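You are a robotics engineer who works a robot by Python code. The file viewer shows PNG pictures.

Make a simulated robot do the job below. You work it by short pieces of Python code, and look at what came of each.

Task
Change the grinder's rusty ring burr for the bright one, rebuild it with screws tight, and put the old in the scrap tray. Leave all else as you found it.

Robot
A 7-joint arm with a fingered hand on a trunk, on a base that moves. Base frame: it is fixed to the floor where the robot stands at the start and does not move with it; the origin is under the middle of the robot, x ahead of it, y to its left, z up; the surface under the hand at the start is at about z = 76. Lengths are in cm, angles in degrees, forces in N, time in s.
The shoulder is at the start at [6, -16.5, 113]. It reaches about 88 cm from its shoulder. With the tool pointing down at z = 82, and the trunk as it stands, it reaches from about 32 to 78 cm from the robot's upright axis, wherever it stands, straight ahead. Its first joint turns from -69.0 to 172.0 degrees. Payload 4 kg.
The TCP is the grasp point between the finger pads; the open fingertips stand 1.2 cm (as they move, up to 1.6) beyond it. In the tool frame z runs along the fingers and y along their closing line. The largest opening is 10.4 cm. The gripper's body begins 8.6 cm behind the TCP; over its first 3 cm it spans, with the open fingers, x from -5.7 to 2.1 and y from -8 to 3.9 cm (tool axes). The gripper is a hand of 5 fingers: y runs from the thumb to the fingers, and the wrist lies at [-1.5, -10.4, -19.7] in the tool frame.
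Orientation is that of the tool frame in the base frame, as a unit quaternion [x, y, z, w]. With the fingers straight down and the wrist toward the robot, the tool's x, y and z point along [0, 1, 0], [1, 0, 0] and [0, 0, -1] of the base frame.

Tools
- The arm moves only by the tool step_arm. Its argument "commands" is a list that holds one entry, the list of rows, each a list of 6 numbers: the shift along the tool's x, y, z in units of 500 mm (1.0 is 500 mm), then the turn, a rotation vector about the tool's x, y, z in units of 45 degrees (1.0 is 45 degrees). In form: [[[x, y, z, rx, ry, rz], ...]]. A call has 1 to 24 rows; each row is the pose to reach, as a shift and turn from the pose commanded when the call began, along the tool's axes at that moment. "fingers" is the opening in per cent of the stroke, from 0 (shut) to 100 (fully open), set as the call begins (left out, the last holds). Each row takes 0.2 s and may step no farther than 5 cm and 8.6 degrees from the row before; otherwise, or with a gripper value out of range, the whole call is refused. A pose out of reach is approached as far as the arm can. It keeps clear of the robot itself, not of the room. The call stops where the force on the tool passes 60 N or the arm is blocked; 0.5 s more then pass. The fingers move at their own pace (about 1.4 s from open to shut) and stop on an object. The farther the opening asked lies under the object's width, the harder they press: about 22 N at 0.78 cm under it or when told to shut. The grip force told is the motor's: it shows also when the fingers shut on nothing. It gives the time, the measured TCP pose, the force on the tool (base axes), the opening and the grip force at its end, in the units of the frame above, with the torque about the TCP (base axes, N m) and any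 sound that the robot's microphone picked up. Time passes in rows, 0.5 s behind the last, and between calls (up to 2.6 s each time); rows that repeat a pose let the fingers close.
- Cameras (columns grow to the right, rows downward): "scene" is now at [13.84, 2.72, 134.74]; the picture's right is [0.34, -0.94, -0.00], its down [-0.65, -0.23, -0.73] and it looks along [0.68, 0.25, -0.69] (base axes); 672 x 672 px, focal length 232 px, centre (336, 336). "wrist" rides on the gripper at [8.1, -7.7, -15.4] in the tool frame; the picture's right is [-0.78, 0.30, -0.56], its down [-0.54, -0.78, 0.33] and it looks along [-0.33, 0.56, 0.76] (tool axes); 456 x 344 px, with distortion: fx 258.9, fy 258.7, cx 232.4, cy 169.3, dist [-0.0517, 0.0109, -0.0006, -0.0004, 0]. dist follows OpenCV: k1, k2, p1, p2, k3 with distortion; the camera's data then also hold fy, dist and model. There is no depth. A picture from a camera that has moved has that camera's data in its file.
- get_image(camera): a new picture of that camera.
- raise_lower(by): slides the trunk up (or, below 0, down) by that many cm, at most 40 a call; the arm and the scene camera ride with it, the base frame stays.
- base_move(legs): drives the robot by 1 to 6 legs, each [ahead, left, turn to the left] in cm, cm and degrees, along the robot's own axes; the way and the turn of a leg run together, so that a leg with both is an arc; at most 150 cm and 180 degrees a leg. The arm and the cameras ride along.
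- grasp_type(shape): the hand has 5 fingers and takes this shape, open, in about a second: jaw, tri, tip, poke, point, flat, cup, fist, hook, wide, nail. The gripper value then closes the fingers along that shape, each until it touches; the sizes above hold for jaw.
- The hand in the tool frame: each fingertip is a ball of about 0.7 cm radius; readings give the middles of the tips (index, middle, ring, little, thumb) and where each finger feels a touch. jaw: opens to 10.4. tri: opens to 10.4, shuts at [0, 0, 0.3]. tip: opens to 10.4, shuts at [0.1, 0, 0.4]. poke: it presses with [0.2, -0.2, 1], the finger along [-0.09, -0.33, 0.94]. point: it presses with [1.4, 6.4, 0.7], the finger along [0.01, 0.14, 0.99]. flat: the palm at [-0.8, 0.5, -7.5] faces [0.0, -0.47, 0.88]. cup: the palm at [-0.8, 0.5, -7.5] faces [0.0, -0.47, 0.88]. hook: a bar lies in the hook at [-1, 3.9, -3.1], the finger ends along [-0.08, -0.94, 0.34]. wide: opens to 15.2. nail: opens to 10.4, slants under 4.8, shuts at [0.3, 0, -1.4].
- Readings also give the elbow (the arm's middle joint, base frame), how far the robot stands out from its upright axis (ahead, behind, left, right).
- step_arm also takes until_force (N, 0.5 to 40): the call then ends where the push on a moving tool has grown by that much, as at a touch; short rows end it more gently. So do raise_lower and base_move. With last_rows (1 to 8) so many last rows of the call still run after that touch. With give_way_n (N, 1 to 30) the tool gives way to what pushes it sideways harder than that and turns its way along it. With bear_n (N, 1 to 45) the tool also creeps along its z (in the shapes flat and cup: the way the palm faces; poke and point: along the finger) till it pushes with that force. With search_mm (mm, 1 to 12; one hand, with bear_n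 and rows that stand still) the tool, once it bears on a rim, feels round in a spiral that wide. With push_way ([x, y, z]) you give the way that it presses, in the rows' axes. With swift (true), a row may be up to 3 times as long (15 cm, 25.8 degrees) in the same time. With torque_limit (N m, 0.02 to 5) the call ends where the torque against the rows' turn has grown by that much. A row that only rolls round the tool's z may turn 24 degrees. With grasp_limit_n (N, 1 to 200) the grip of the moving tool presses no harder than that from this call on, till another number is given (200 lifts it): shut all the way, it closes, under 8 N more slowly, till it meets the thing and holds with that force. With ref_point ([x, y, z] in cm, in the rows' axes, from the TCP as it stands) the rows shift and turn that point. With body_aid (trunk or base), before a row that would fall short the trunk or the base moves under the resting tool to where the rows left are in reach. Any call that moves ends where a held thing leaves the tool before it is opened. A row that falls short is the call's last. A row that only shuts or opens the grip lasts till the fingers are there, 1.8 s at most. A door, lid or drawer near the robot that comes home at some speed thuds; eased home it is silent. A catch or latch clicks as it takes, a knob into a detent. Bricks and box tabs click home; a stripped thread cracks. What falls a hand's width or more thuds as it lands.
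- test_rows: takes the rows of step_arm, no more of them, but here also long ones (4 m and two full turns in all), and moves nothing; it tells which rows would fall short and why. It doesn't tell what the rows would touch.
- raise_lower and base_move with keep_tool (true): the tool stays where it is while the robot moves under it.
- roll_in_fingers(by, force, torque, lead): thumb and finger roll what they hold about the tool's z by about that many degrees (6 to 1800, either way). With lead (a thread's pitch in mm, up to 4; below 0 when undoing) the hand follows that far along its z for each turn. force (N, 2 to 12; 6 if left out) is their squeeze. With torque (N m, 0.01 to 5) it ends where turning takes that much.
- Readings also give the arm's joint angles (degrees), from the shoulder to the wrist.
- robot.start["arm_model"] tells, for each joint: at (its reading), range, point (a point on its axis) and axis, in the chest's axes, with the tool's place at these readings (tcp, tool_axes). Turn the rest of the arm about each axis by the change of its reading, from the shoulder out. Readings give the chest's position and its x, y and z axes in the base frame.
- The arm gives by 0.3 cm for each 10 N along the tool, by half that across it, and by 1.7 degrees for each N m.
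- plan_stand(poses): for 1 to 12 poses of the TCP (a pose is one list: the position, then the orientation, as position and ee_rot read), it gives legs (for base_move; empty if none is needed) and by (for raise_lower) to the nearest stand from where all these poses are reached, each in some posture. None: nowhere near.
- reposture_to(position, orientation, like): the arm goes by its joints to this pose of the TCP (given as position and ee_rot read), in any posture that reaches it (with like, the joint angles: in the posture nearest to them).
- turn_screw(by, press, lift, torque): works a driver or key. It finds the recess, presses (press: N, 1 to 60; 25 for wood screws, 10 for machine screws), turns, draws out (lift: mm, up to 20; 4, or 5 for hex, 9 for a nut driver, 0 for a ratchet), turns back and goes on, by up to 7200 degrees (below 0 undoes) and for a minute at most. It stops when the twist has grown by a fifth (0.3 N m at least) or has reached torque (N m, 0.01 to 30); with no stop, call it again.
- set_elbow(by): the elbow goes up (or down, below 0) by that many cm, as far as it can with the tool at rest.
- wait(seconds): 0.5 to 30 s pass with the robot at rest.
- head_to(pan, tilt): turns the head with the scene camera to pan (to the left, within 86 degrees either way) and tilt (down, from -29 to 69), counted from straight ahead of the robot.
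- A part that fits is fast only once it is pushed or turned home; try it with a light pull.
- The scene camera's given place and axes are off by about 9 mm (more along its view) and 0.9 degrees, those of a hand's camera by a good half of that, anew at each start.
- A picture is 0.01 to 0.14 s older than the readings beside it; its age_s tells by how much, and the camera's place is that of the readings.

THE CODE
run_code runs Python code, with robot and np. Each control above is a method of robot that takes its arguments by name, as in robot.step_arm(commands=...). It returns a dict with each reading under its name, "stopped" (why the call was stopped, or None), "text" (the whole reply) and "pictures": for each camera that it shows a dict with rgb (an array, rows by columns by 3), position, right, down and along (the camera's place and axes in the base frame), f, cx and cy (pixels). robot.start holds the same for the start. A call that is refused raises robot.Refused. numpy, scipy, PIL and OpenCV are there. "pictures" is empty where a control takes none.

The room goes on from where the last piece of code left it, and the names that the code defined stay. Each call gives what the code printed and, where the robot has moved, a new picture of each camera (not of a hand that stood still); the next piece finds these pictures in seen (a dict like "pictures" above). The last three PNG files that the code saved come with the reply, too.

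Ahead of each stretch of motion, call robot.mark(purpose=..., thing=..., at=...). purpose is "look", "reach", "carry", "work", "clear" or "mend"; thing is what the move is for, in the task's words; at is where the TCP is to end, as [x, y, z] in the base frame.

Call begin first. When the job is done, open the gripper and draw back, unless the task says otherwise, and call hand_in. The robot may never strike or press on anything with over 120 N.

Request:
begin()

```text
The code runs in /workdir/runs/start0.
clock: 0.0
position: [47.95, -20.66, 117.56]
ee_rot: [0.707, 0.708, 0.0, -0.001]
contact_force: [-0.5, -0.5, 0.4]
ft_torque: [-0.01, 0.01, -0.01]
gripper_width: 10.35
finger_force: 0.0
shape: jaw
fingertips: [[0.63, 5.85, 0.33], [-1.09, 5.9, 0.43], [-2.75, 5.92, 0.02], [-4.27, 5.77, -1.84], [-0.02, -5.88, 0.19]]
joint angles: [-9.9, 132.0, 34.5, 112.4, 110.0, -62.4, 45.6]
elbow: [11.55, -40.88, 136.05]
trunk travel left (down, up): [-62.5, 28.5]
robot x, y, heading: [-0.01, 0.17, -0.1]
stands out: [55.5, 24.0, 24.0, 49.5]
chest position: [0.12, -0.34, 113.0]
chest axes: [[1.0, 0.0, -0.0015], [0.0, 1.0, 0.0029], [0.0015, -0.0029, 1.0]]
head pan, tilt: [19.8, 43.5]
at 0 s; pictures: scene, wrist
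```

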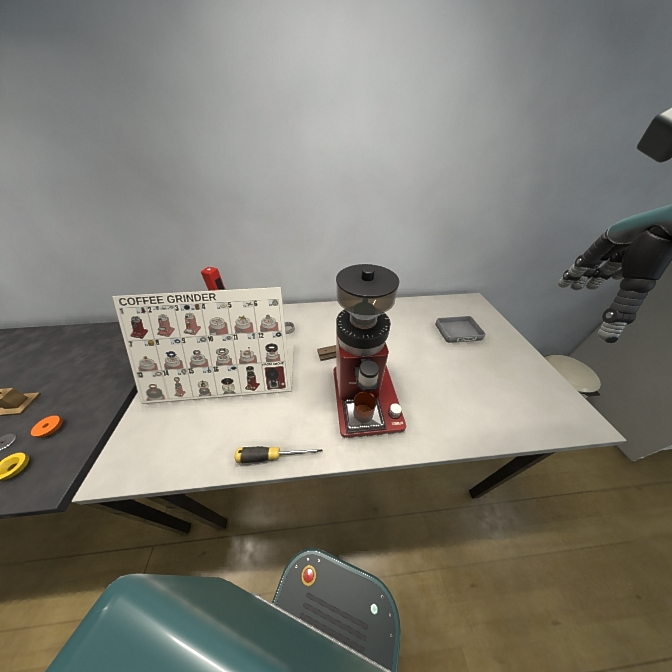

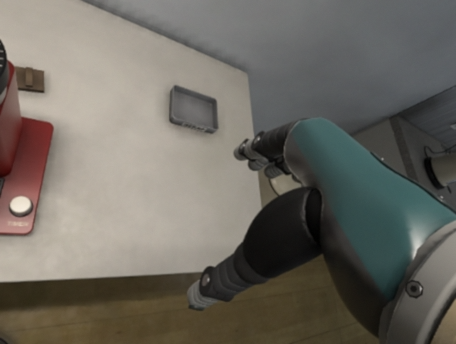

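```python
from PIL import Image
import cv2, json
print(robot.start.keys())
for k,v in robot.start.items():
    if k not in('pictures','text'): print(k,v)
P=robot.start['pictures']
for c in P:
    print(c,{k:v for k,v in P[c].items() if k!='rgb'})
def crop(img,box,s,name):
    im=Image.fromarray(img).crop(box)
    im=im.resize((int(im.width*s),int(im.height*s)),Image.LANCZOS); im.save(name)
crop(P['scene']['rgb'],(105,275,305,410),6,'a.png')
crop(P['scene']['rgb'],(280,250,500,450),5,'b.png')
print([m for m in dir(robot) if not m.startswith('_')])
```

```text
dict_keys(['stopped', 'text', 'clock', 'position', 'ee_rot', 'contact_force', 'ft_torque', 'gripper_width', 'finger_force', 'shape', 'fingertips', 'joint angles', 'elbow', 'trunk travel left (down, up)', 'robot x, y, heading', 'stands out', 'chest position', 'chest axes', 'head pan, tilt', 'pictures', 'arm_model'])
stopped None
clock 0.0
position [47.95, -20.66, 117.56]
ee_rot [0.707, 0.708, 0.0, -0.001]
contact_force [-0.5, -0.5, 0.4]
ft_torque [-0.01, 0.01, -0.01]
gripper_width 10.35
finger_force 0.0
shape jaw
fingertips [[0.63, 5.85, 0.33], [-1.09, 5.9, 0.43], [-2.75, 5.92, 0.02], [-4.27, 5.77, -1.84], [-0.02, -5.88, 0.19]]
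joint angles [-9.9, 132.0, 34.5, 112.4, 110.0, -62.4, 45.6]
elbow [11.55, -40.88, 136.05]
trunk travel left (down, up) [-62.5, 28.5]
robot x, y, heading [-0.01, 0.17, -0.1]
stands out [55.5, 24.0, 24.0, 49.5]
chest position [0.12, -0.34, 113.0]
chest axes [[1.0, 0.0, -0.0015], [0.0, 1.0, 0.0029], [0.0015, -0.0029, 1.0]]
head pan, tilt [19.8, 43.5]
arm_model {'at': [-9.87, 132.0, 34.47, 112.42, 109.98, -62.35, 45.61], 'range': [[-66.0, 170.0], [-23.0, 147.0], [-147.0, 147.0], [2.0, 144.0], [-164.0, 164.0], [-115.0, 115.0], [-172.0, 172.0]], 'point': [[5.83, -9.17, 0.03], [5.83, -16.17, 0.05], [6.99, -23.73, 6.79], [11.46, -40.62, 23.08], [20.27, -35.21, 24.52], [37.1, -21.42, 24.53], [40.42, -21.44, 20.14]], 'axis': [[0.0, -1.0, 0.0029], [-0.9855, 0.0005, 0.1699], [0.1137, -0.7413, 0.6615], [-0.4537, 0.5536, 0.6983], [0.7737, 0.6335, 0.0004], [0.5706, -0.6971, 0.434], [0.6028, -0.0033, -0.7979]], 'slides': [False, False, False, False, False, False, False], 'tcp': [47.57, -20.01, 4.81], 'tool_axes': [[-0.0007, 1.0, -0.0046], [1.0, 0.0007, 0.0013], [0.0013, -0.0046, -1.0]]}
scene {'position': array([ 13.84,   2.72, 134.74]), 'right': array([ 0.3388, -0.9408, -0.0033]), 'down': array([-0.6484, -0.231 , -0.7254]), 'along': array([ 0.6817,  0.2479, -0.6883]), 'f': 232.0, 'cx': 336.0, 'cy': 336.0, 'age_s': 0.035}
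wrist {'position': array([ 40.2 , -12.6 , 132.97]), 'right': array([ 0.2979, -0.7766,  0.5552]), 'down': array([-0.7771, -0.535 , -0.3315]), 'along': array([ 0.5545, -0.3326, -0.7628]), 'f': 258.9, 'cx': 232.4, 'cy': 169.3, 'fy': 258.7, 'dist': array([-0.0517,  0.0109, -0.0006, -0.0004,  0.    ]), 'model': 'radial', 'age_s': 0.052}
['Refused', 'start']
at 0 s; pictures: a.png, b.png
```

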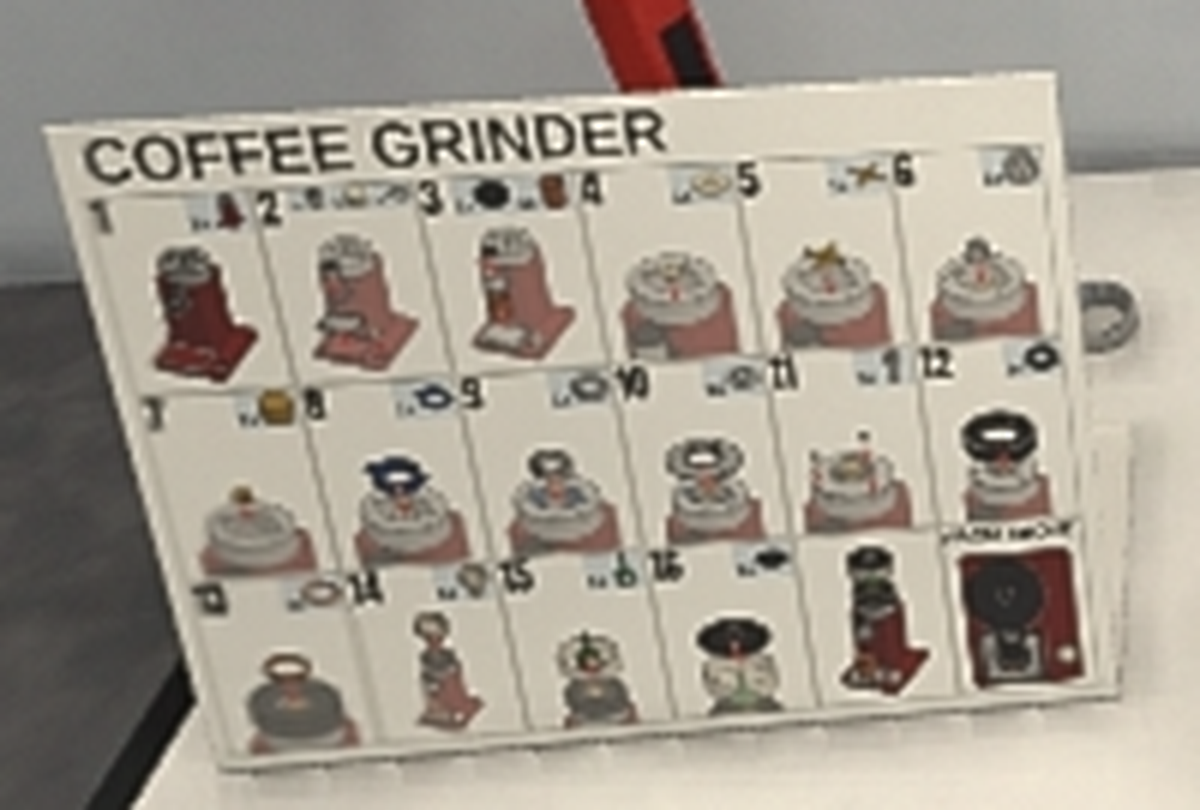

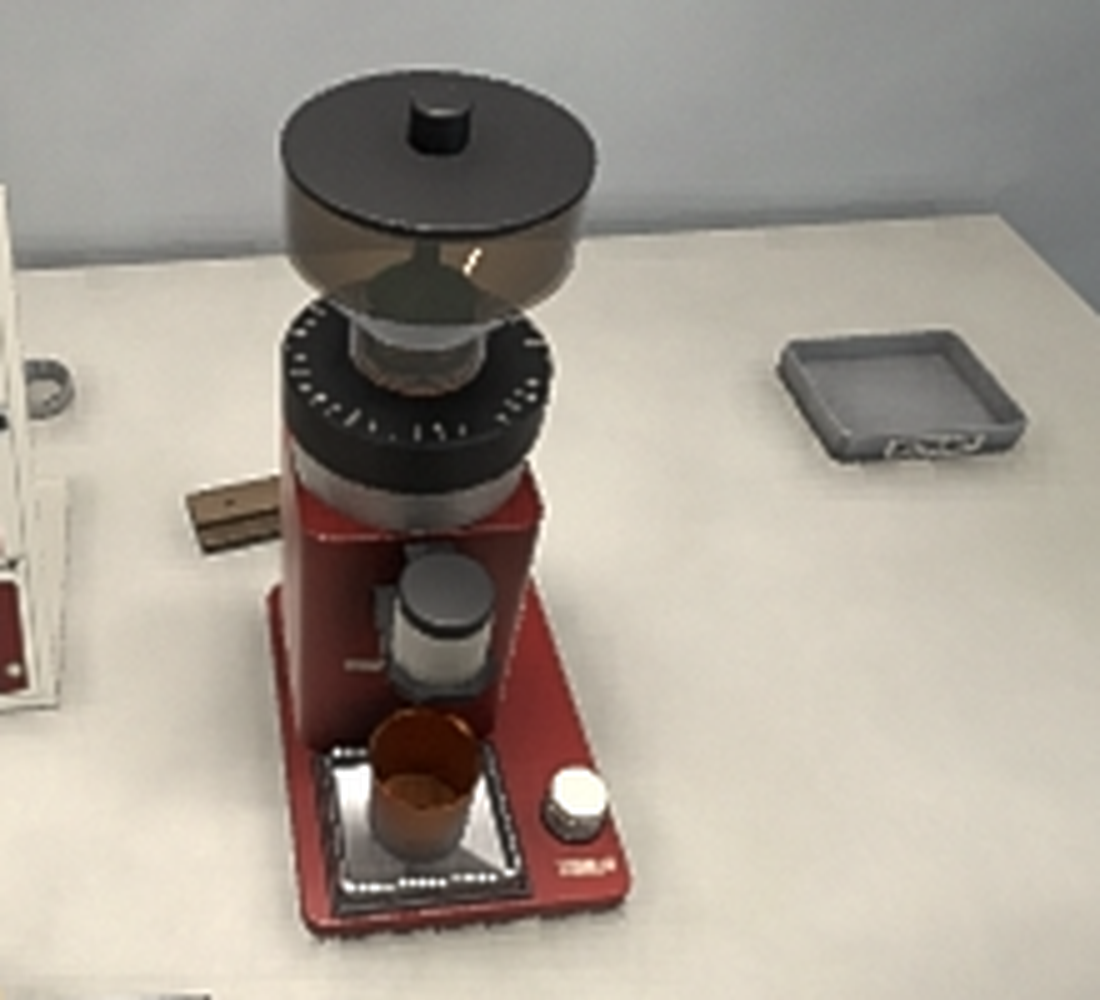

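```python
from scipy.spatial.transform import Rotation as Rot
np.set_printoptions(precision=2,suppress=True,linewidth=150)
def ray(c,u,v):
    if 'dist' in c:
        K=np.array([[c['f'],0,c['cx']],[0,c['fy'],c['cy']],[0,0,1]])
        x,y=cv2.undistortPoints(np.array([[[u,v]]],float),K,np.array(c['dist'],float))[0,0]
    else:
        x=(u-c['cx'])/c['f']; y=(v-c['cy'])/c['f']
    d=np.array(c['right'])*x+np.array(c['down'])*y+np.array(c['along'])
    return d/np.linalg.norm(d)
def hit(c,u,v,z):
    d=ray(c,u,v); p=np.array(c['position']); return p+d*(z-p[2])/d[2]
def proj(c,p):
    p=np.atleast_2d(np.array(p,float))-np.array(c['position'])
    x=p@np.array(c['right']);y=p@np.array(c['down']);z=p@np.array(c['along'])
    x=x/z;y=y/z
    if 'dist' in c:
        k1,k2,p1,p2,k3=c['dist']; r2=x*x+y*y; f=1+k1*r2+k2*r2*r2+k3*r2**3
        x,y=x*f+2*p1*x*y+p2*(r2+2*x*x), y*f+p1*(r2+2*y*y)+2*p2*x*y
        return np.c_[c['cx']+c['f']*x,c['cy']+c['fy']*y].squeeze()
    return np.c_[c['cx']+c['f']*x,c['cy']+c['f']*y].squeeze()
def tri(obs):
    A=np.zeros((3,3));b=np.zeros(3)
    for c,u,v in obs:
        d=ray(c,u,v);M=np.eye(3)-np.outer(d,d);A+=M;b+=M@np.array(c['position'])
    p=np.linalg.solve(A,b)
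    return p,[np.round(proj(c,p)-[u,v],1).tolist() for c,u,v in obs]
S0=P['scene'];W0=P['wrist']
for n,(u,v) in dict(tFL=(73,502),tFR=(626,440),tBR=(480,292),tray=(460,330),burr=(289,328),block=(326,353),baseFL=(342,437),baseFR=(406,431),sdh=(235,457),sdt=(322,451),cardL=(142,403),cardR=(292,391),cardback=(293,346)).items():
    print(n,hit(S0,u,v,76))
print(tri([(S0,395,408),(W0,21,204)]))
print(tri([(S0,480,292),(W0,248,73)]))
for z in (100,105,108,110,112,115): print(z,hit(S0,367.5,273,z),hit(S0,337,280,z),hit(S0,399,281,z))
def avg(cam,n=6):
    ims=[robot.get_image(camera=cam)['pictures'][cam] for i in range(n)]
    c=dict(ims[-1]); c['rgb']=np.mean([i['rgb'] for i in ims],0).round().astype(np.uint8); return c
r=robot.get_image(camera='scene'); print(r['text'])
```

```text
tFL [ 5.72 58.8  76.  ]
tFR [ 60.86 -56.83  76.  ]
tBR [121.69 -28.33  76.  ]
tray [ 90.8  -19.06  76.  ]
burr [70.17 42.3  76.  ]
block [62.93 24.24 76.  ]
baseFL [37.72  9.92 76.  ]
baseFR [44.71 -5.05 76.  ]
sdh [24.65 32.33 76.  ]
sdt [32.89 13.38 76.  ]
cardL [27.7  66.24 76.  ]
cardR [45.53 28.11 76.  ]
cardback [62.12 36.41 76.  ]
(array([48.85, -1.54, 77.83]), [[1.1, 1.2], [-1.3, -2.1]])
(array([125.4 , -29.85,  73.66]), [[0.7, 0.8], [-0.3, -1.3]])
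100 [ 77.69  15.64 100.  ] [ 70.68  23.   100.  ] [ 76.13   5.89 100.  ]
105 [ 68.5   13.78 105.  ] [ 62.5   20.08 105.  ] [ 67.17   5.43 105.  ]
108 [ 62.98  12.66 108.  ] [ 57.59  18.33 108.  ] [ 61.79   5.16 108.  ]
110 [ 59.31  11.92 110.  ] [ 54.32  17.16 110.  ] [ 58.2    4.98 110.  ]
112 [ 55.63  11.18 112.  ] [ 51.04  16.   112.  ] [ 54.61   4.79 112.  ]
115 [ 50.12  10.06 115.  ] [ 46.14  14.24 115.  ] [ 49.23   4.52 115.  ]
taken
at 0 s; pictures: none, as the robot has not moved
```

```python
from scipy.optimize import least_squares
A0=avg('scene',10)
BL=hit(S0,141.5,403.3,76.5);BR=hit(S0,291.3,391,76.5)
e=(BR-BL)/np.linalg.norm(BR-BL); n=np.array([-e[1],e[0],0])
def res(x):
    up=n*x[0]+np.array([0,0,x[1]])
    return np.r_[proj(S0,BL+up)-[112.5,296.2],proj(S0,BR+up)-[281,287]]
s=least_squares(res,[10,25]);print(BL,BR,np.linalg.norm(BR-BL),n,s.x,s.fun)
UP=n*s.x[0]+np.array([0,0,s.x[1]])
def rect(c,o,ex,ey,W,H,name=None):
    gx,gy=np.meshgrid(np.linspace(0,1,W),np.linspace(0,1,H))
    pts=o+gx.reshape(-1,1)*ex+gy.reshape(-1,1)*ey
    uv=proj(c,pts).astype(np.float32)
    im=cv2.remap(c['rgb'],uv[:,0].reshape(H,W),uv[:,1].reshape(H,W),cv2.INTER_LANCZOS4)
    if name: Image.fromarray(im).save(name)
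    return im
im=rect(A0,BL+UP,BR-BL,-UP,1400,1000)
im=cv2.addWeighted(im,1.8,cv2.GaussianBlur(im,(0,0),7),-0.8,0)
Image.fromarray(im).save('a.png')
for z in (90,95,100,105): print(z,hit(S0,210,270,z))
```

```text
[27.46 65.75 76.5 ] [45.19 28.09 76.5 ] 41.62507609270069 [0.9  0.43 0.  ] [14.95 25.67] [ 0.07 -0.16 -0.42  0.19]
90 [77.4  79.55 90.  ]
95 [70.3  70.97 95.  ]
100 [ 63.2   62.38 100.  ]
105 [ 56.09  53.79 105.  ]
at 0 s; pictures: a.png
```

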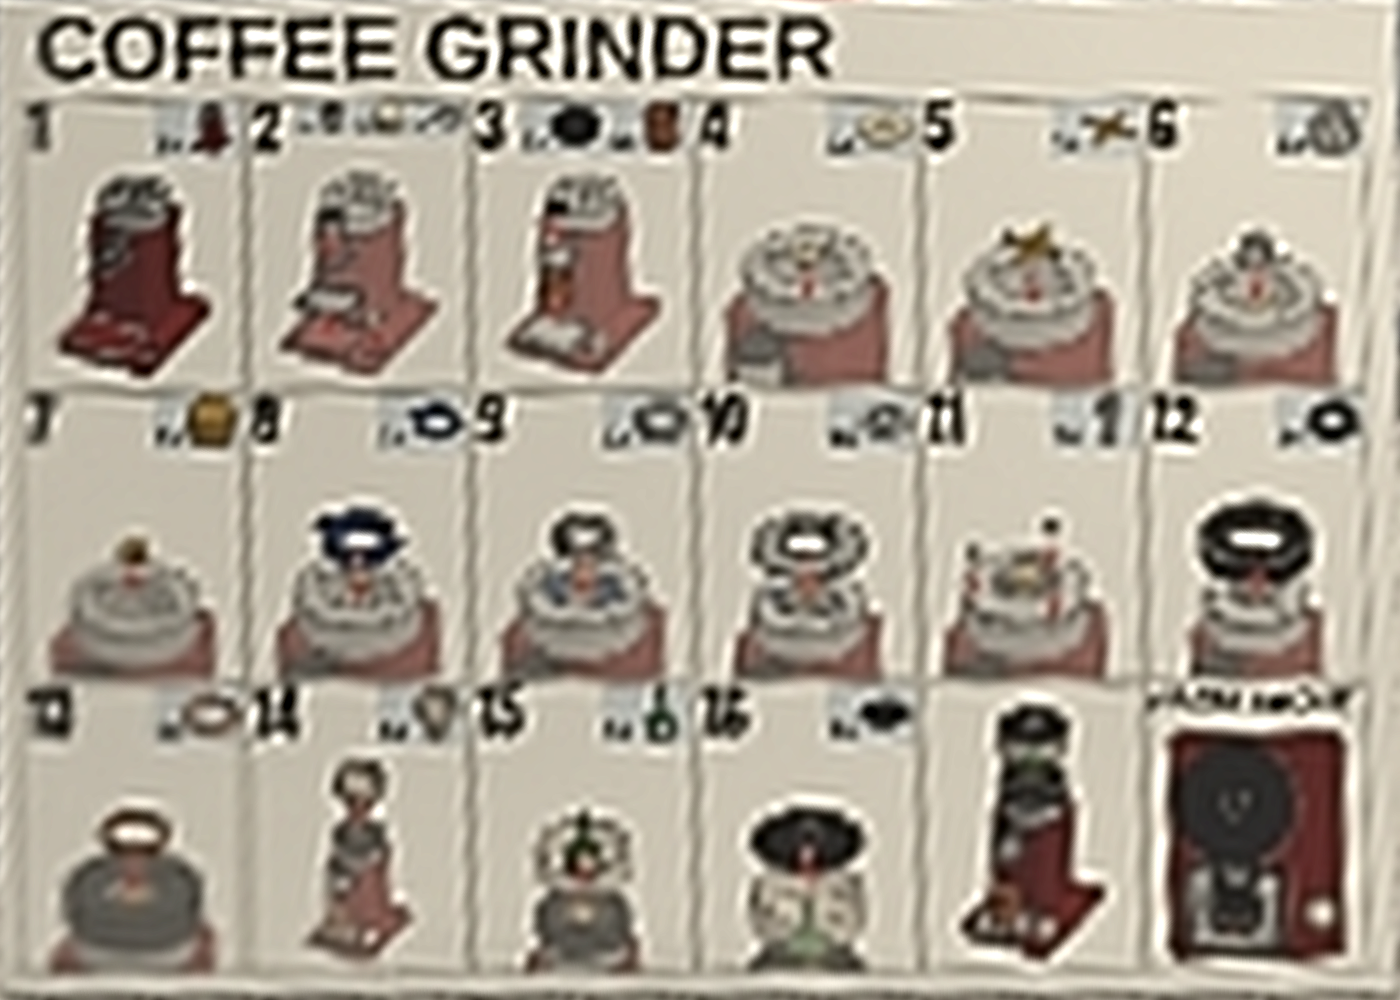

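```python
AM=robot.start['arm_model']
Q0=np.array(AM['at']);RNG=np.array(AM['range']);PT=np.array(AM['point']);AX=np.array(AM['axis']);AX/=np.linalg.norm(AX,axis=1)[:,None]
TCP0=np.array(AM['tcp']);RT0=Rot.from_matrix(np.array(AM['tool_axes']).T).as_matrix()
def fk(q,all=False):
    R=np.eye(3);t=np.zeros(3);pts=[]
    for i in range(7):
        pts.append(R@PT[i]+t)
        Ri=Rot.from_rotvec(AX[i]*np.radians(q[i]-Q0[i])).as_matrix()
        t=R@(PT[i]-Ri@PT[i])+t;R=R@Ri
    if all: return R@TCP0+t,R@RT0,np.array(pts)
    return R@TCP0+t,R@RT0
def ik(p,R,q0,w=0.002):
    q0=np.clip(q0,RNG[:,0]+2.1,RNG[:,1]-2.1)
    def f(q):
        a,b=fk(q); return np.r_[a-p,Rot.from_matrix(b@R.T).as_rotvec()*30,(q-q0)*w]
    s=least_squares(f,q0,bounds=(RNG[:,0]+2,RNG[:,1]-2))
    return s.x,np.linalg.norm(s.fun[:6])
TH=np.radians(25.3);U=np.array([np.cos(TH),np.sin(TH),0]);V=np.array([-np.sin(TH),np.cos(TH),0]);Z=np.array([0,0,1.])
def T(u,v,z): return U*u+V*v+Z*z
def toT(p): p=np.array(p);return np.array([p@U,p@V,p[2]])
def Rdown(yaw):  # yaw of tool y (thumb->fingers) in the base frame
    a=np.radians(yaw);y=np.array([np.cos(a),np.sin(a),0]);z=-Z;return np.c_[np.cross(y,z),y,z]
# reach map in chest frame, tool down
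for dz in (5,-10,-25,-40):
  for yaw in (0,30,60,90):
    row=''
    for (x,y) in [(40,-15),(50,-15),(60,-15),(70,-15),(40,5),(50,5),(60,5),(70,5),(50,25),(60,25),(50,-45),(60,-45),(70,-45)]:
        q,e=ik(np.array([x,y,dz]),Rdown(yaw),Q0); row+=' ok  ' if e<0.1 else '%4.1f '%e
    print(dz,yaw,row)
print(np.linalg.norm(PT[3]-PT[1]),np.linalg.norm(PT[5]-PT[3]),np.linalg.norm(PT[6]-PT[5]))
```

```text
5 0  ok   ok   ok   2.2  4.6  6.1  8.9 13.0 21.8 23.8  ok   ok   0.4 
5 30  ok   ok   ok   1.9  0.9  2.8  6.3 11.1 18.5 21.0  ok   ok   3.6 
5 60  ok   ok   ok   4.2  ok   1.9  6.2 11.8 17.0 20.1  ok   1.6  7.8 
5 90  ok   ok   0.8  8.2  ok   3.6  8.7 14.7 17.9 21.5  1.0  5.6 12.0 
-10 0  ok   ok   ok   0.5  4.5  5.1  7.8 12.2 21.5 23.5  ok   ok   ok  
-10 30  ok   ok   ok   0.1  0.5  1.7  5.1 10.3 18.2 20.8  ok   ok   2.0 
-10 60  ok   ok   ok   2.6  ok   0.4  5.0 11.0 16.7 20.0  ok   ok   6.5 
-10 90  ok   ok   ok   6.7  ok   2.2  7.5 13.8 17.5 21.3  ok   3.5 10.5 
-25 0  0.9  ok   ok   4.3  7.9  8.6 11.3 15.7 24.5 26.6  ok   ok   2.0 
-25 30  ok   ok   ok   3.9  4.3  5.5  8.9 14.0 21.7 24.2  ok   ok   5.8 
-25 60  ok   ok   ok   6.1  2.1  4.4  8.8 14.5 20.4 23.5  ok   3.4 10.0 
-25 90  ok   ok   3.0  9.8  2.5  5.9 10.9 17.0 21.0 24.6  0.3  6.7 13.4 
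-40 0  3.9  4.7  7.9 13.0 15.4 16.3 18.8 22.9 30.7 32.8  ok   4.5 10.5 
-40 30  1.8  3.3  7.2 12.7 14.2 15.3 18.0 21.6 28.5 30.9  ok   ok  12.5 
-40 60  0.9  3.5  8.2 14.2 11.6 13.3 17.0 22.0 27.4 30.3  ok   0.3 16.9 
-40 90  3.4  6.9 11.6 17.4 11.6 14.3 18.5 23.9 27.9 31.2  ok  13.3 19.6 
34.05701543001089 32.06481093036414 5.504080304646727
at 0 s; pictures: none, as the robot has not moved
```

```python
rng=np.random.default_rng(0)
def ikall(p,R,n=12):
    out=[]
    for i in range(n):
        q,e=ik(p,R,rng.uniform(RNG[:,0],RNG[:,1]) if i else Q0)
        out.append((e,q))
    return sorted(out,key=lambda x:x[0])
for p in [(50,-18,5),(50,-18,-15),(50,10,-15),(70,0,-31),(76,0,-31),(70,-18,-15)]:
    print(p)
    for e,q in ikall(np.array(p,float),Rdown(0),10)[:6]:
        print('  ',round(e,2),q.round(),fk(q,True)[2][3].round(),fk(q,True)[2][5].round())
```

```text
(50, -18, 5)
   0.0 [-15. 137.  37. 108. 111. -60.  46.] [ 14. -39.  24.] [ 40. -19.  25.]
   0.0 [ 100.   52.  -56.  108. -102.  106. -130.] [ 28. -42.   5.] [ 40. -19.  25.]
   0.0 [ -32.  127.   62.  108.  -81.   76. -129.] [ 18. -42.  18.] [ 40. -19.  25.]
   0.0 [ 137.   56. -104.  108.  -86.   83. -128.] [ 20. -43.  15.] [ 40. -19.  25.]
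   3.73 [ 165.  -21.  145.  104. -123.  -54.  -53.] [15. -5. 31.] [ 41. -24.  25.]
   3.73 [ 165.  -21.  145.  104. -123.  -54.  -53.] [15. -5. 31.] [ 41. -24.  25.]
(50, -18, -15)
   0.0 [-35. 130.  32. 125.  72. -48.  75.] [ 20. -42.  18.] [ 40. -19.   5.]
   0.0 [  46.   45.  -25.  125.   47. -106.   43.] [ 25. -40. -16.] [ 40. -19.   5.]
   0.0 [ 53.  52. -36. 125.  52. -99.  49.] [ 24. -42. -12.] [ 40. -19.   5.]
   0.0 [-26. 145.  16. 125.  74. -31.  83.] [ 20. -35.  25.] [ 40. -19.   5.]
   0.0 [  42.   36.  -17.  125.   39. -113.   35.] [ 26. -36. -19.] [ 40. -19.   5.]
   0.0 [  42.   36.  -17.  125.   39. -113.   35.] [ 26. -36. -19.] [ 40. -19.   5.]
(50, 10, -15)
   0.0 [ 138.    0. -131.  108.   88.  -47.  104.] [ 30. -15.  24.] [40.  9.  5.]
   0.0 [ 102.   16.  -94.  108. -116.   87.  -86.] [ 38. -23.   7.] [40.  9.  5.]
   0.0 [  71.    9.  -62.  108. -143.  113. -107.] [ 38. -20. -10.] [40.  9.  5.]
   0.0 [  71.    9.  -62.  108.   37. -113.   73.] [ 38. -20. -10.] [40.  9.  5.]
   9.77 [-64. 145.  72. 123.  68. -65.  94.] [ 32. -34.  12.] [38. -3.  6.]
   9.77 [-64. 145.  72. 123.  68. -65.  94.] [ 32. -34.  12.] [38. -3.  6.]
(70, 0, -31)
   0.0 [  89.   16. -110.   68.   60.  -52.   69.] [ 39. -24.  -1.] [ 60.  -1. -11.]
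   0.0 [ 57.  11. -51.  68.  23. -75.  42.] [ 35. -21. -17.] [ 60.  -1. -11.]
   4.47 [ 44. -21.  12.  70. 162.  75. 170.] [ 30.  -4. -21.] [ 60.  -6. -12.]
   7.3 [ 94. -21. 145.  37.  50.  35. 170.] [38. -5.  1.] [ 68.  -5. -11.]
   11.75 [  47.   -2.   -5.   61. -162.   70.  170.] [ 32. -15. -22.] [ 63. -12. -14.]
   12.58 [  96.   10. -145.   50.  -20.   19.  170.] [ 39. -21.   2.] [ 66. -12. -14.]
(76, 0, -31)
   0.0 [  91.    5. -123.   45.   84.  -41.   54.] [ 40. -17.  -0.] [ 66.  -1. -11.]
   0.0 [ 78.   8. -87.  45.  55. -54.  47.] [ 39. -19.  -7.] [ 66.  -1. -11.]
   0.0 [  89.    6. -116.   45. -102.   44. -127.] [ 40. -18.  -1.] [ 66.  -1. -11.]
   0.0 [  87.    7. -110.   45. -107.   46. -127.] [ 40. -18.  -2.] [ 66.  -1. -11.]
   0.01 [  90.    6. -118.   45.   80.  -43.   54.] [ 40. -18.  -1.] [ 66.  -1. -11.]
   0.08 [  57.  -16.    4.   45.  162.   66. -170.] [ 34.  -7. -16.] [ 66.  -1. -11.]
(70, -18, -15)
   0.0 [ 124.  -21.  142.   77. -102.  -38.  -52.] [33. -5. 17.] [ 60. -19.   5.]
   0.0 [ 125.   28. -145.   77.  -75.   35. -137.] [ 32. -31.  16.] [ 60. -19.   5.]
   0.0 [ 58.  -2.   8.  77.  -4. -98.  -7.] [ 36. -16. -16.] [ 60. -19.   5.]
   0.0 [ 60.  20. -21.  77.  26. -94.  15.] [ 35. -27. -14.] [ 60. -19.   5.]
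   0.0 [-63. 145.  52.  77.  91. -46.  45.] [ 32. -34.  12.] [ 60. -19.   5.]
   0.0 [-63. 145.  52.  77.  91. -46.  45.] [ 32. -34.  12.] [ 60. -19.   5.]
at 0 s; pictures: none, as the robot has not moved
```

```python
crop(A0['rgb'],(310,255,420,445),6,'a.png')
for n,(u,v,z) in dict(bodyFL=(340.5,398.5,78),bodyFR=(379,396,78),baseBR=(386,362,78),baseBL=(333.5,368,78),baseFL=(341,433.5,78),baseFR=(406,427,78)).items(): print(n,toT(hit(S0,u,v,z)))
for z in (94,96,98,100): print(z,toT(hit(S0,343,357.5,z)),toT(hit(S0,388,353,z)))
for z in (108,110,112,114): print(z,toT(hit(S0,368,269.5,z)))
```

```text
bodyFL [48.08 -7.83 78.  ]
bodyFR [ 47.81 -18.61  78.  ]
baseBR [ 59.7  -23.64  78.  ]
baseBL [58.93 -6.84 78.  ]
baseFL [38.37 -6.88 78.  ]
baseFR [ 38.42 -23.31  78.  ]
94 [49.04 -8.36 94.  ] [ 49.39 -19.12  94.  ]
96 [47.3  -8.12 96.  ] [ 47.63 -18.35  96.  ]
98 [45.57 -7.88 98.  ] [ 45.88 -17.58  98.  ]
100 [ 43.83  -7.64 100.  ] [ 44.13 -16.81 100.  ]
108 [ 64.02 -15.92 108.  ]
110 [ 60.26 -14.98 110.  ]
112 [ 56.49 -14.05 112.  ]
114 [ 52.73 -13.12 114.  ]
at 0 s; pictures: a.png
```

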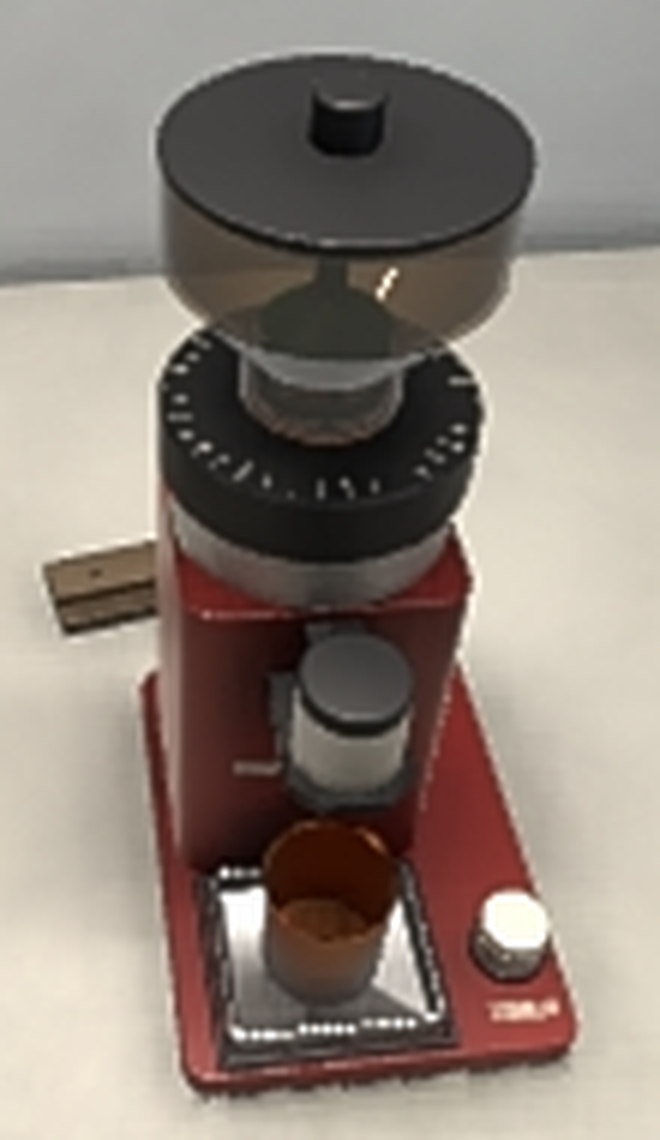

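```python
LOG=[]; last=dict(robot.start)
def show(r,full=False):
    global last
    if 'position' in r: last=r
    p=np.array(r['position']);R=Rot.from_quat(r['ee_rot']).as_matrix()
    yaw=np.degrees(np.arctan2(R[1,1],R[0,1]))-25.3
    print('t',r['clock'],'T',toT(p),'yaw %.1f'%yaw,'z',toT(R[:,2]).round(3),'F',toT(r['contact_force']),'M',toT(r['ft_torque']),'w',r['gripper_width'],'ff',r['finger_force'],'stop',r['stopped'])
    known=('clock','position','ee_rot','contact_force','ft_torque','gripper_width','finger_force','shape','fingertips','joint angles','elbow','trunk travel','robot x','stands out','chest','head pan')
    for l in r['text'].split('\n'):
        if full or not l.startswith(known): print('   ',l)
    return r
robot.mark(purpose='reach',thing='hopper',at=T(53,-22,125.5).tolist())
show(robot.raise_lower(by=8))
d=T(5,-1,0)
# an arc: the chord lies half the turn off the start heading
a=np.radians(25.4/2); k=a/np.sin(a)
leg=[float(k*(d[0]*np.cos(a)+d[1]*np.sin(a))),float(k*(-d[0]*np.sin(a)+d[1]*np.cos(a))),25.4]
r=show(robot.base_move(legs=[leg]),True)
print(toT([*r['robot x, y, heading'][:2],0]))
```

```text
t 1.5 T [ 34.51 -39.2  125.45] yaw -25.2 z [-0.    0.01 -1.  ] F [-0.12 -0.49  0.6 ] M [-0.02 -0.02  0.  ] w 10.35 ff 0.0 stop None
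t 3.3 T [ 52.78 -22.05 125.68] yaw -0.2 z [-0.  0. -1.] F [ 0.41 -0.3   0.  ] M [-0.01 -0.04  0.01] w 10.38 ff 0.0 stop None
    clock: 3.3
    position: [57.14, 2.62, 125.68]
    ee_rot: [0.537, 0.844, 0.0, -0.002]
    contact_force: [0.5, -0.1, 0.0]
    ft_torque: [0.01, -0.04, 0.01]
    gripper_width: 10.38
    finger_force: 0.0
    shape: jaw
    fingertips: [[0.63, 5.85, 0.33], [-1.09, 5.9, 0.43], [-2.75, 5.92, 0.02], [-4.27, 5.77, -1.84], [-0.02, -5.88, 0.19]]
    joint angles: [-9.7, 131.9, 34.4, 112.6, 110.0, -62.3, 45.7]
    elbow: [32.92, -30.97, 143.95]
    trunk travel left (down, up): [-70.5, 20.5]
    robot x, y, heading: [5.48, 1.21, 25.1]
    stands out: [55.4, 24.0, 24.0, 49.6]
    chest position: [5.25, 0.9, 121.06]
    chest axes: [[0.9055, 0.4244, -0.0008], [-0.4244, 0.9055, 0.0033], [0.0021, -0.0027, 1.0]]
    head pan, tilt: [19.8, 43.5]
[ 5.47 -1.25  0.  ]
at 3 s; pictures: scene, wrist
```

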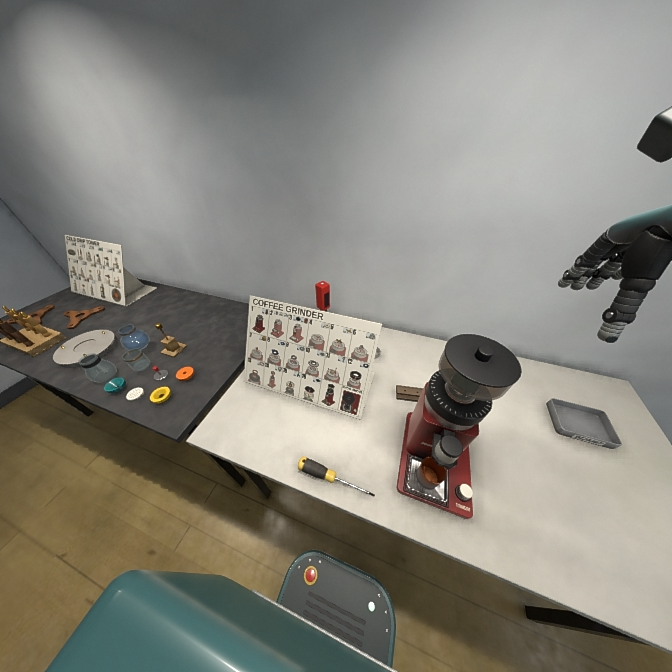

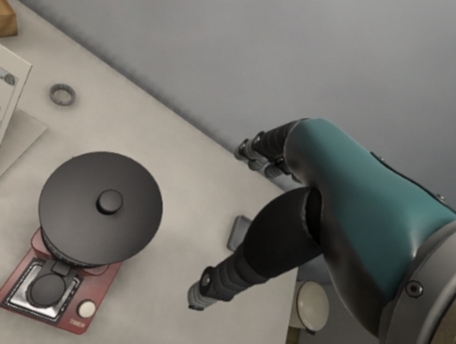

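```python
def snap(cam,n=6):
    c=avg(cam,n); c['cam']=cam; c['tcp']=np.array(last['position']); c['R']=Rot.from_quat(last['ee_rot']).as_matrix(); c['tips']=last['fingertips']; c['rd']={k:v for k,v in last.items() if k not in('pictures','text')}
    LOG.append(c); return c
from PIL import ImageDraw
def zoom(c,box,s,name,pts=None,gamma=1.0,grid=10,curves=None):
    img=c['rgb'].astype(float)/255; img=(img**gamma*255).clip(0,255).astype(np.uint8)
    im=Image.fromarray(img).crop(box); im=im.resize((int(im.width*s),int(im.height*s)),Image.BICUBIC)
    d=ImageDraw.Draw(im)
    X=lambda u:(u-box[0]+0.5)*s; Y=lambda v:(v-box[1]+0.5)*s
    for u in range(-(-box[0]//grid)*grid,box[2],grid): d.line([X(u),0,X(u),6],fill=(255,255,0)); d.text((X(u)+2,6),str(u),fill=(255,255,0))
    for v in range(-(-box[1]//grid)*grid,box[3],grid): d.line([0,Y(v),6,Y(v)],fill=(255,255,0)); d.text((8,Y(v)-5),str(v),fill=(255,255,0))
    if pts is not None:
        for u,v in np.atleast_2d(pts): d.ellipse([X(u)-2,Y(v)-2,X(u)+2,Y(v)+2],fill=(0,255,0))
    for cv_ in curves or []:
        for u,v in cv_: d.ellipse([X(u)-.8,Y(v)-.8,X(u)+.8,Y(v)+.8],fill=(0,255,0))
    im.save(name)
S1=snap('scene');W1=snap('wrist')
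zoom(S1,(385,325,535,525),6,'a.png',gamma=0.7)
zoom(W1,(0,140,180,344),6,'b.png',gamma=0.7)
zoom(S1,(235,270,395,425),7,'c.png')
```

```text
at 3 s; pictures: a.png, b.png, c.png
```

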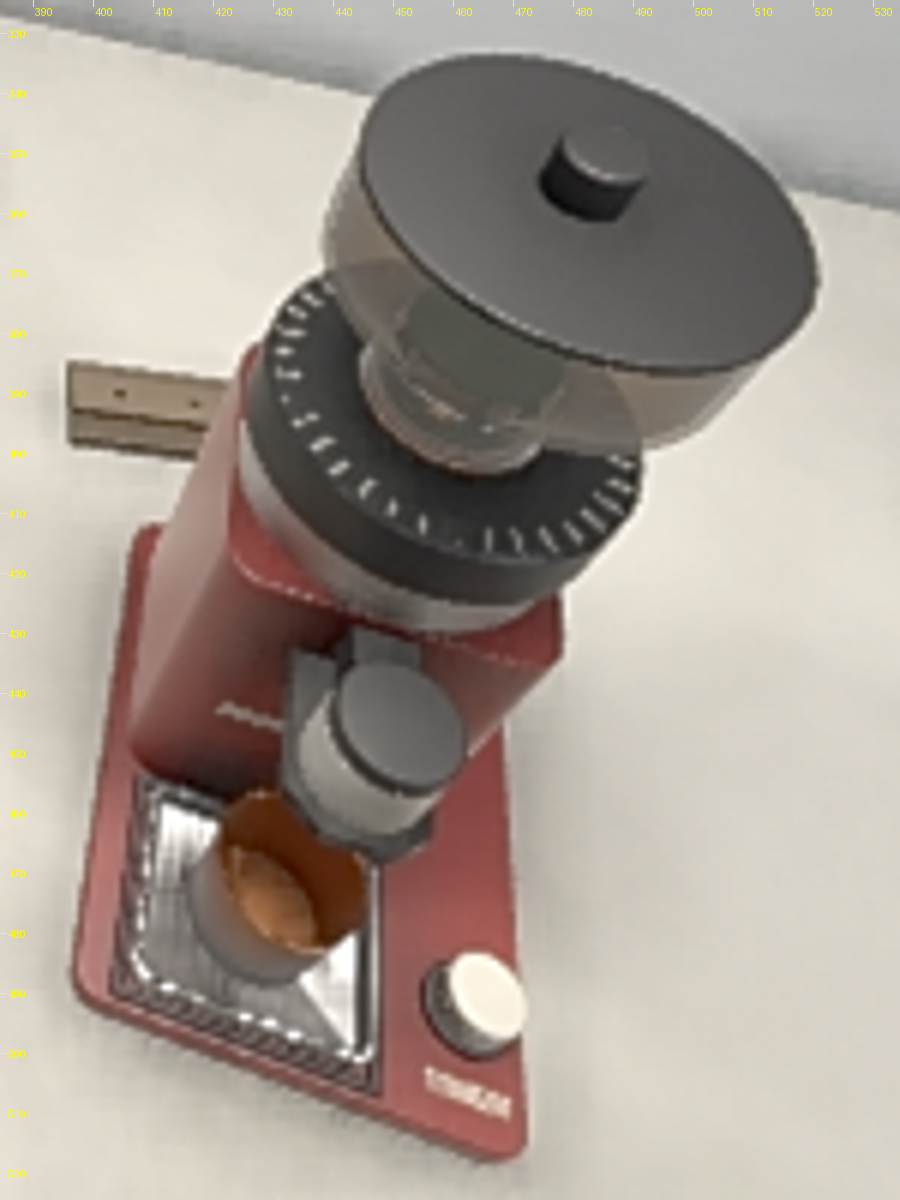

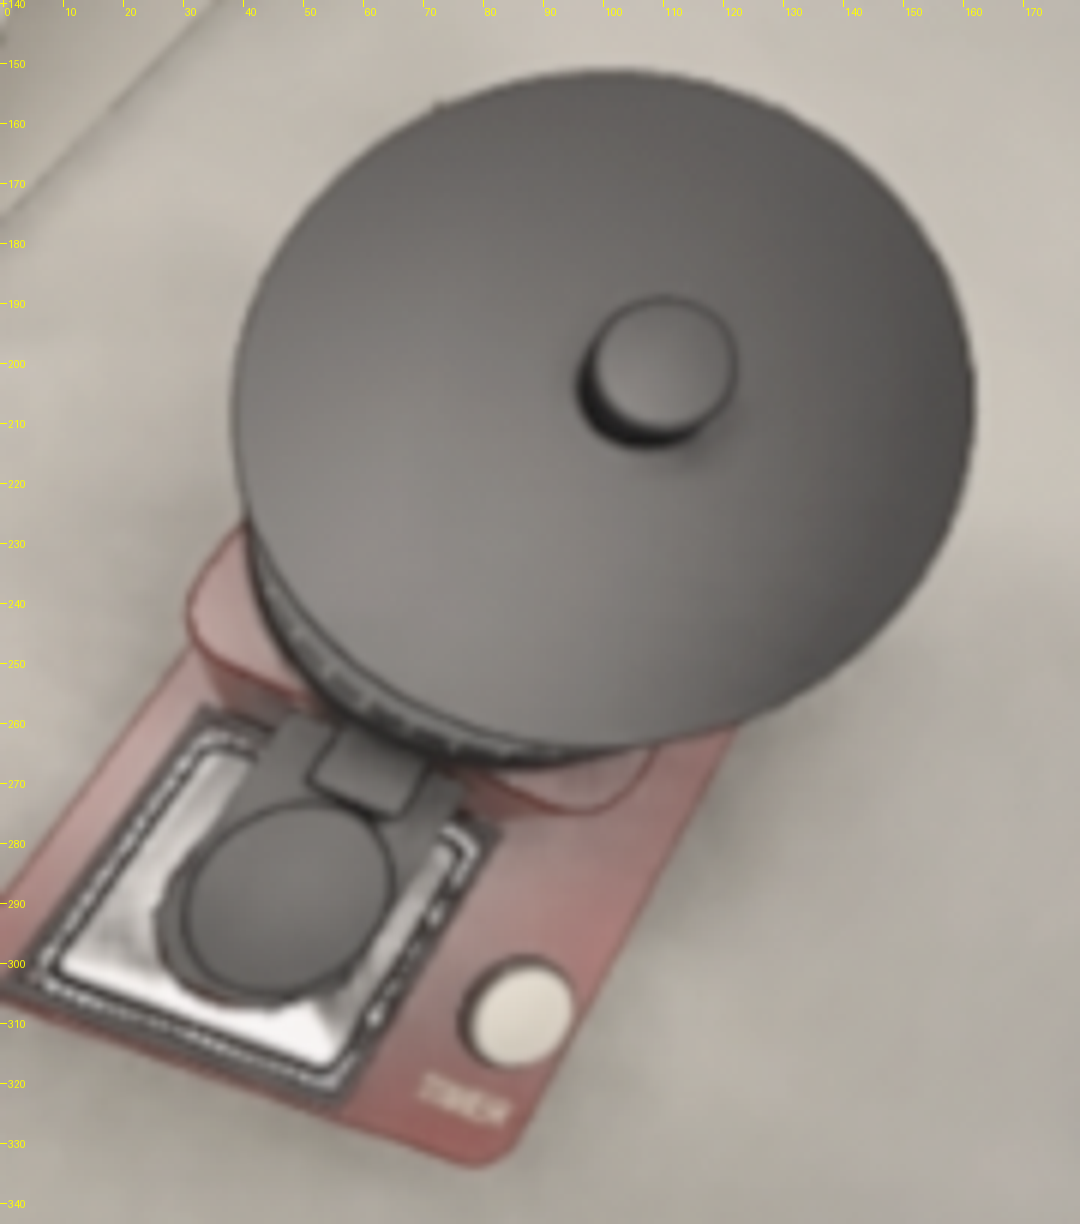

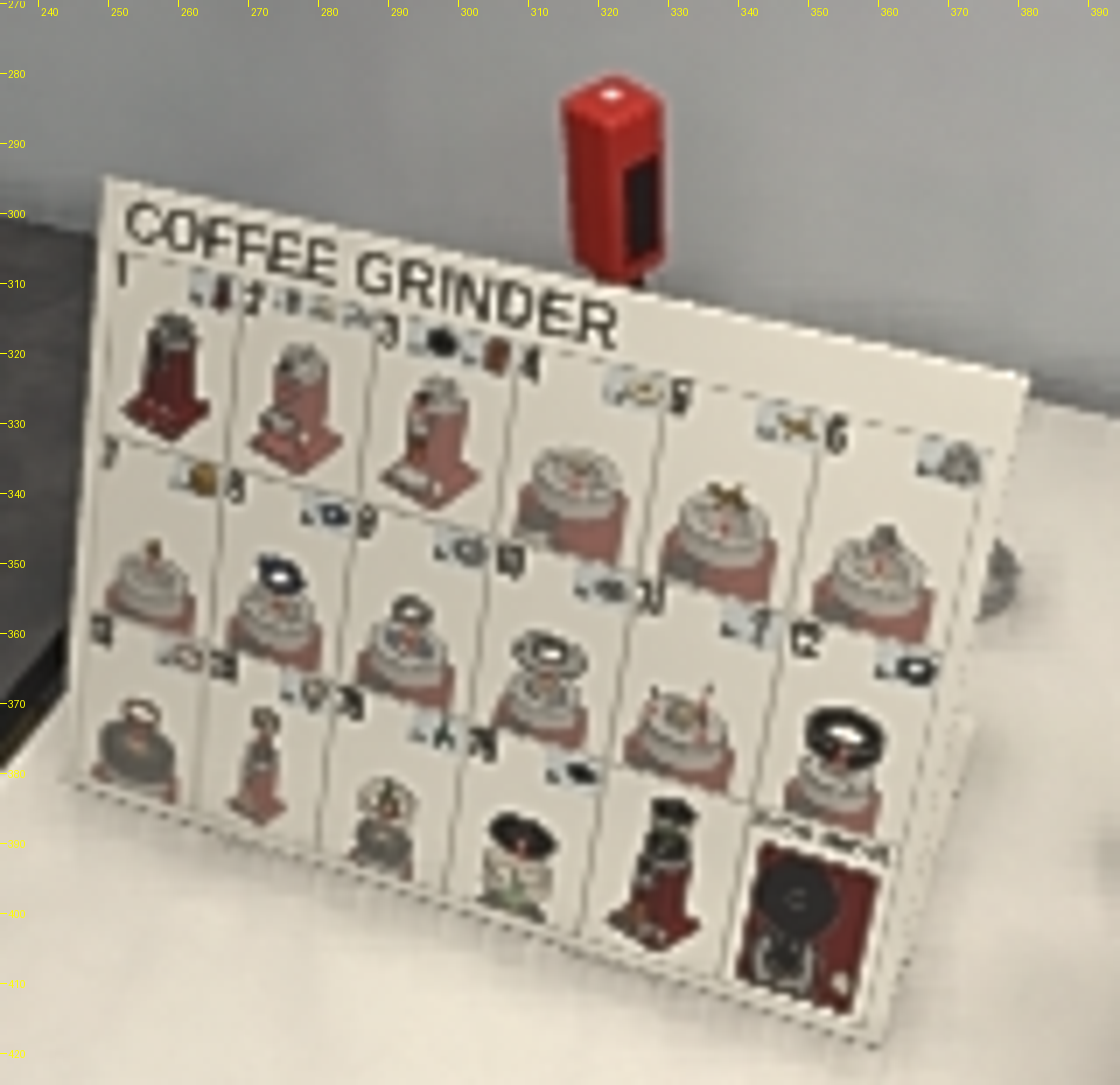

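```python
A0['cam']='scene';W0=dict(W0);W0['cam']='wrist'
def mosaic(items,name,cols=3,size=420):
    ims=[]
    for it in items:
        c,u,v,h=it[:4]; s=size/(2*h)
        zoom(c,(int(u-h),int(v-h),int(u+h),int(v+h)),s,'/tmp/_t.png',gamma=0.8,grid=10 if h>12 else 5,pts=it[4] if len(it)>4 else None,curves=it[5] if len(it)>5 else None); ims.append(Image.open('/tmp/_t.png').copy())
    rows=-(-len(ims)//cols);M=Image.new('RGB',(cols*size,rows*size))
    for i,im in enumerate(ims): M.paste(im,((i%cols)*size,(i//cols)*size))
    M.save(name)
mosaic([(W0,30,205,30),(W0,30,80,30),(W0,193,108,30),(W0,248,73,20),(A0,460,330,30),(S1,583,423,42),(W1,62,95,25),(W1,30,50,30),(W1,240,235,25)],'a.png')
mosaic([(A0,480,292,15),(S1,629,380,15),(A0,622,440,15),(A0,76,500,15),(S1,188,441,15),(A0,322,451,15),(S1,373,495,15),(A0,210,275,15),(A0,285,300,20)],'b.png')
mosaic([(W1,205,295,30),(W1,255,155,30),(S1,610,330,25),(S1,575,275,25)],'c.png',cols=2,size=600)
for c in (W1,S1):
    tips=c['tcp']+np.array(c['tips'])@c['R'].T; print(proj(c,tips))
```

```text
[[245.99 154.45]
 [260.27 165.33]
 [277.03 173.68]
 [304.35 177.55]
 [203.85 301.9 ]]
[[578.51 281.28]
 [592.27 283.84]
 [608.77 283.3 ]
 [634.7  273.53]
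 [626.93 333.38]]
at 3 s; pictures: b.png, _t.png, c.png
```

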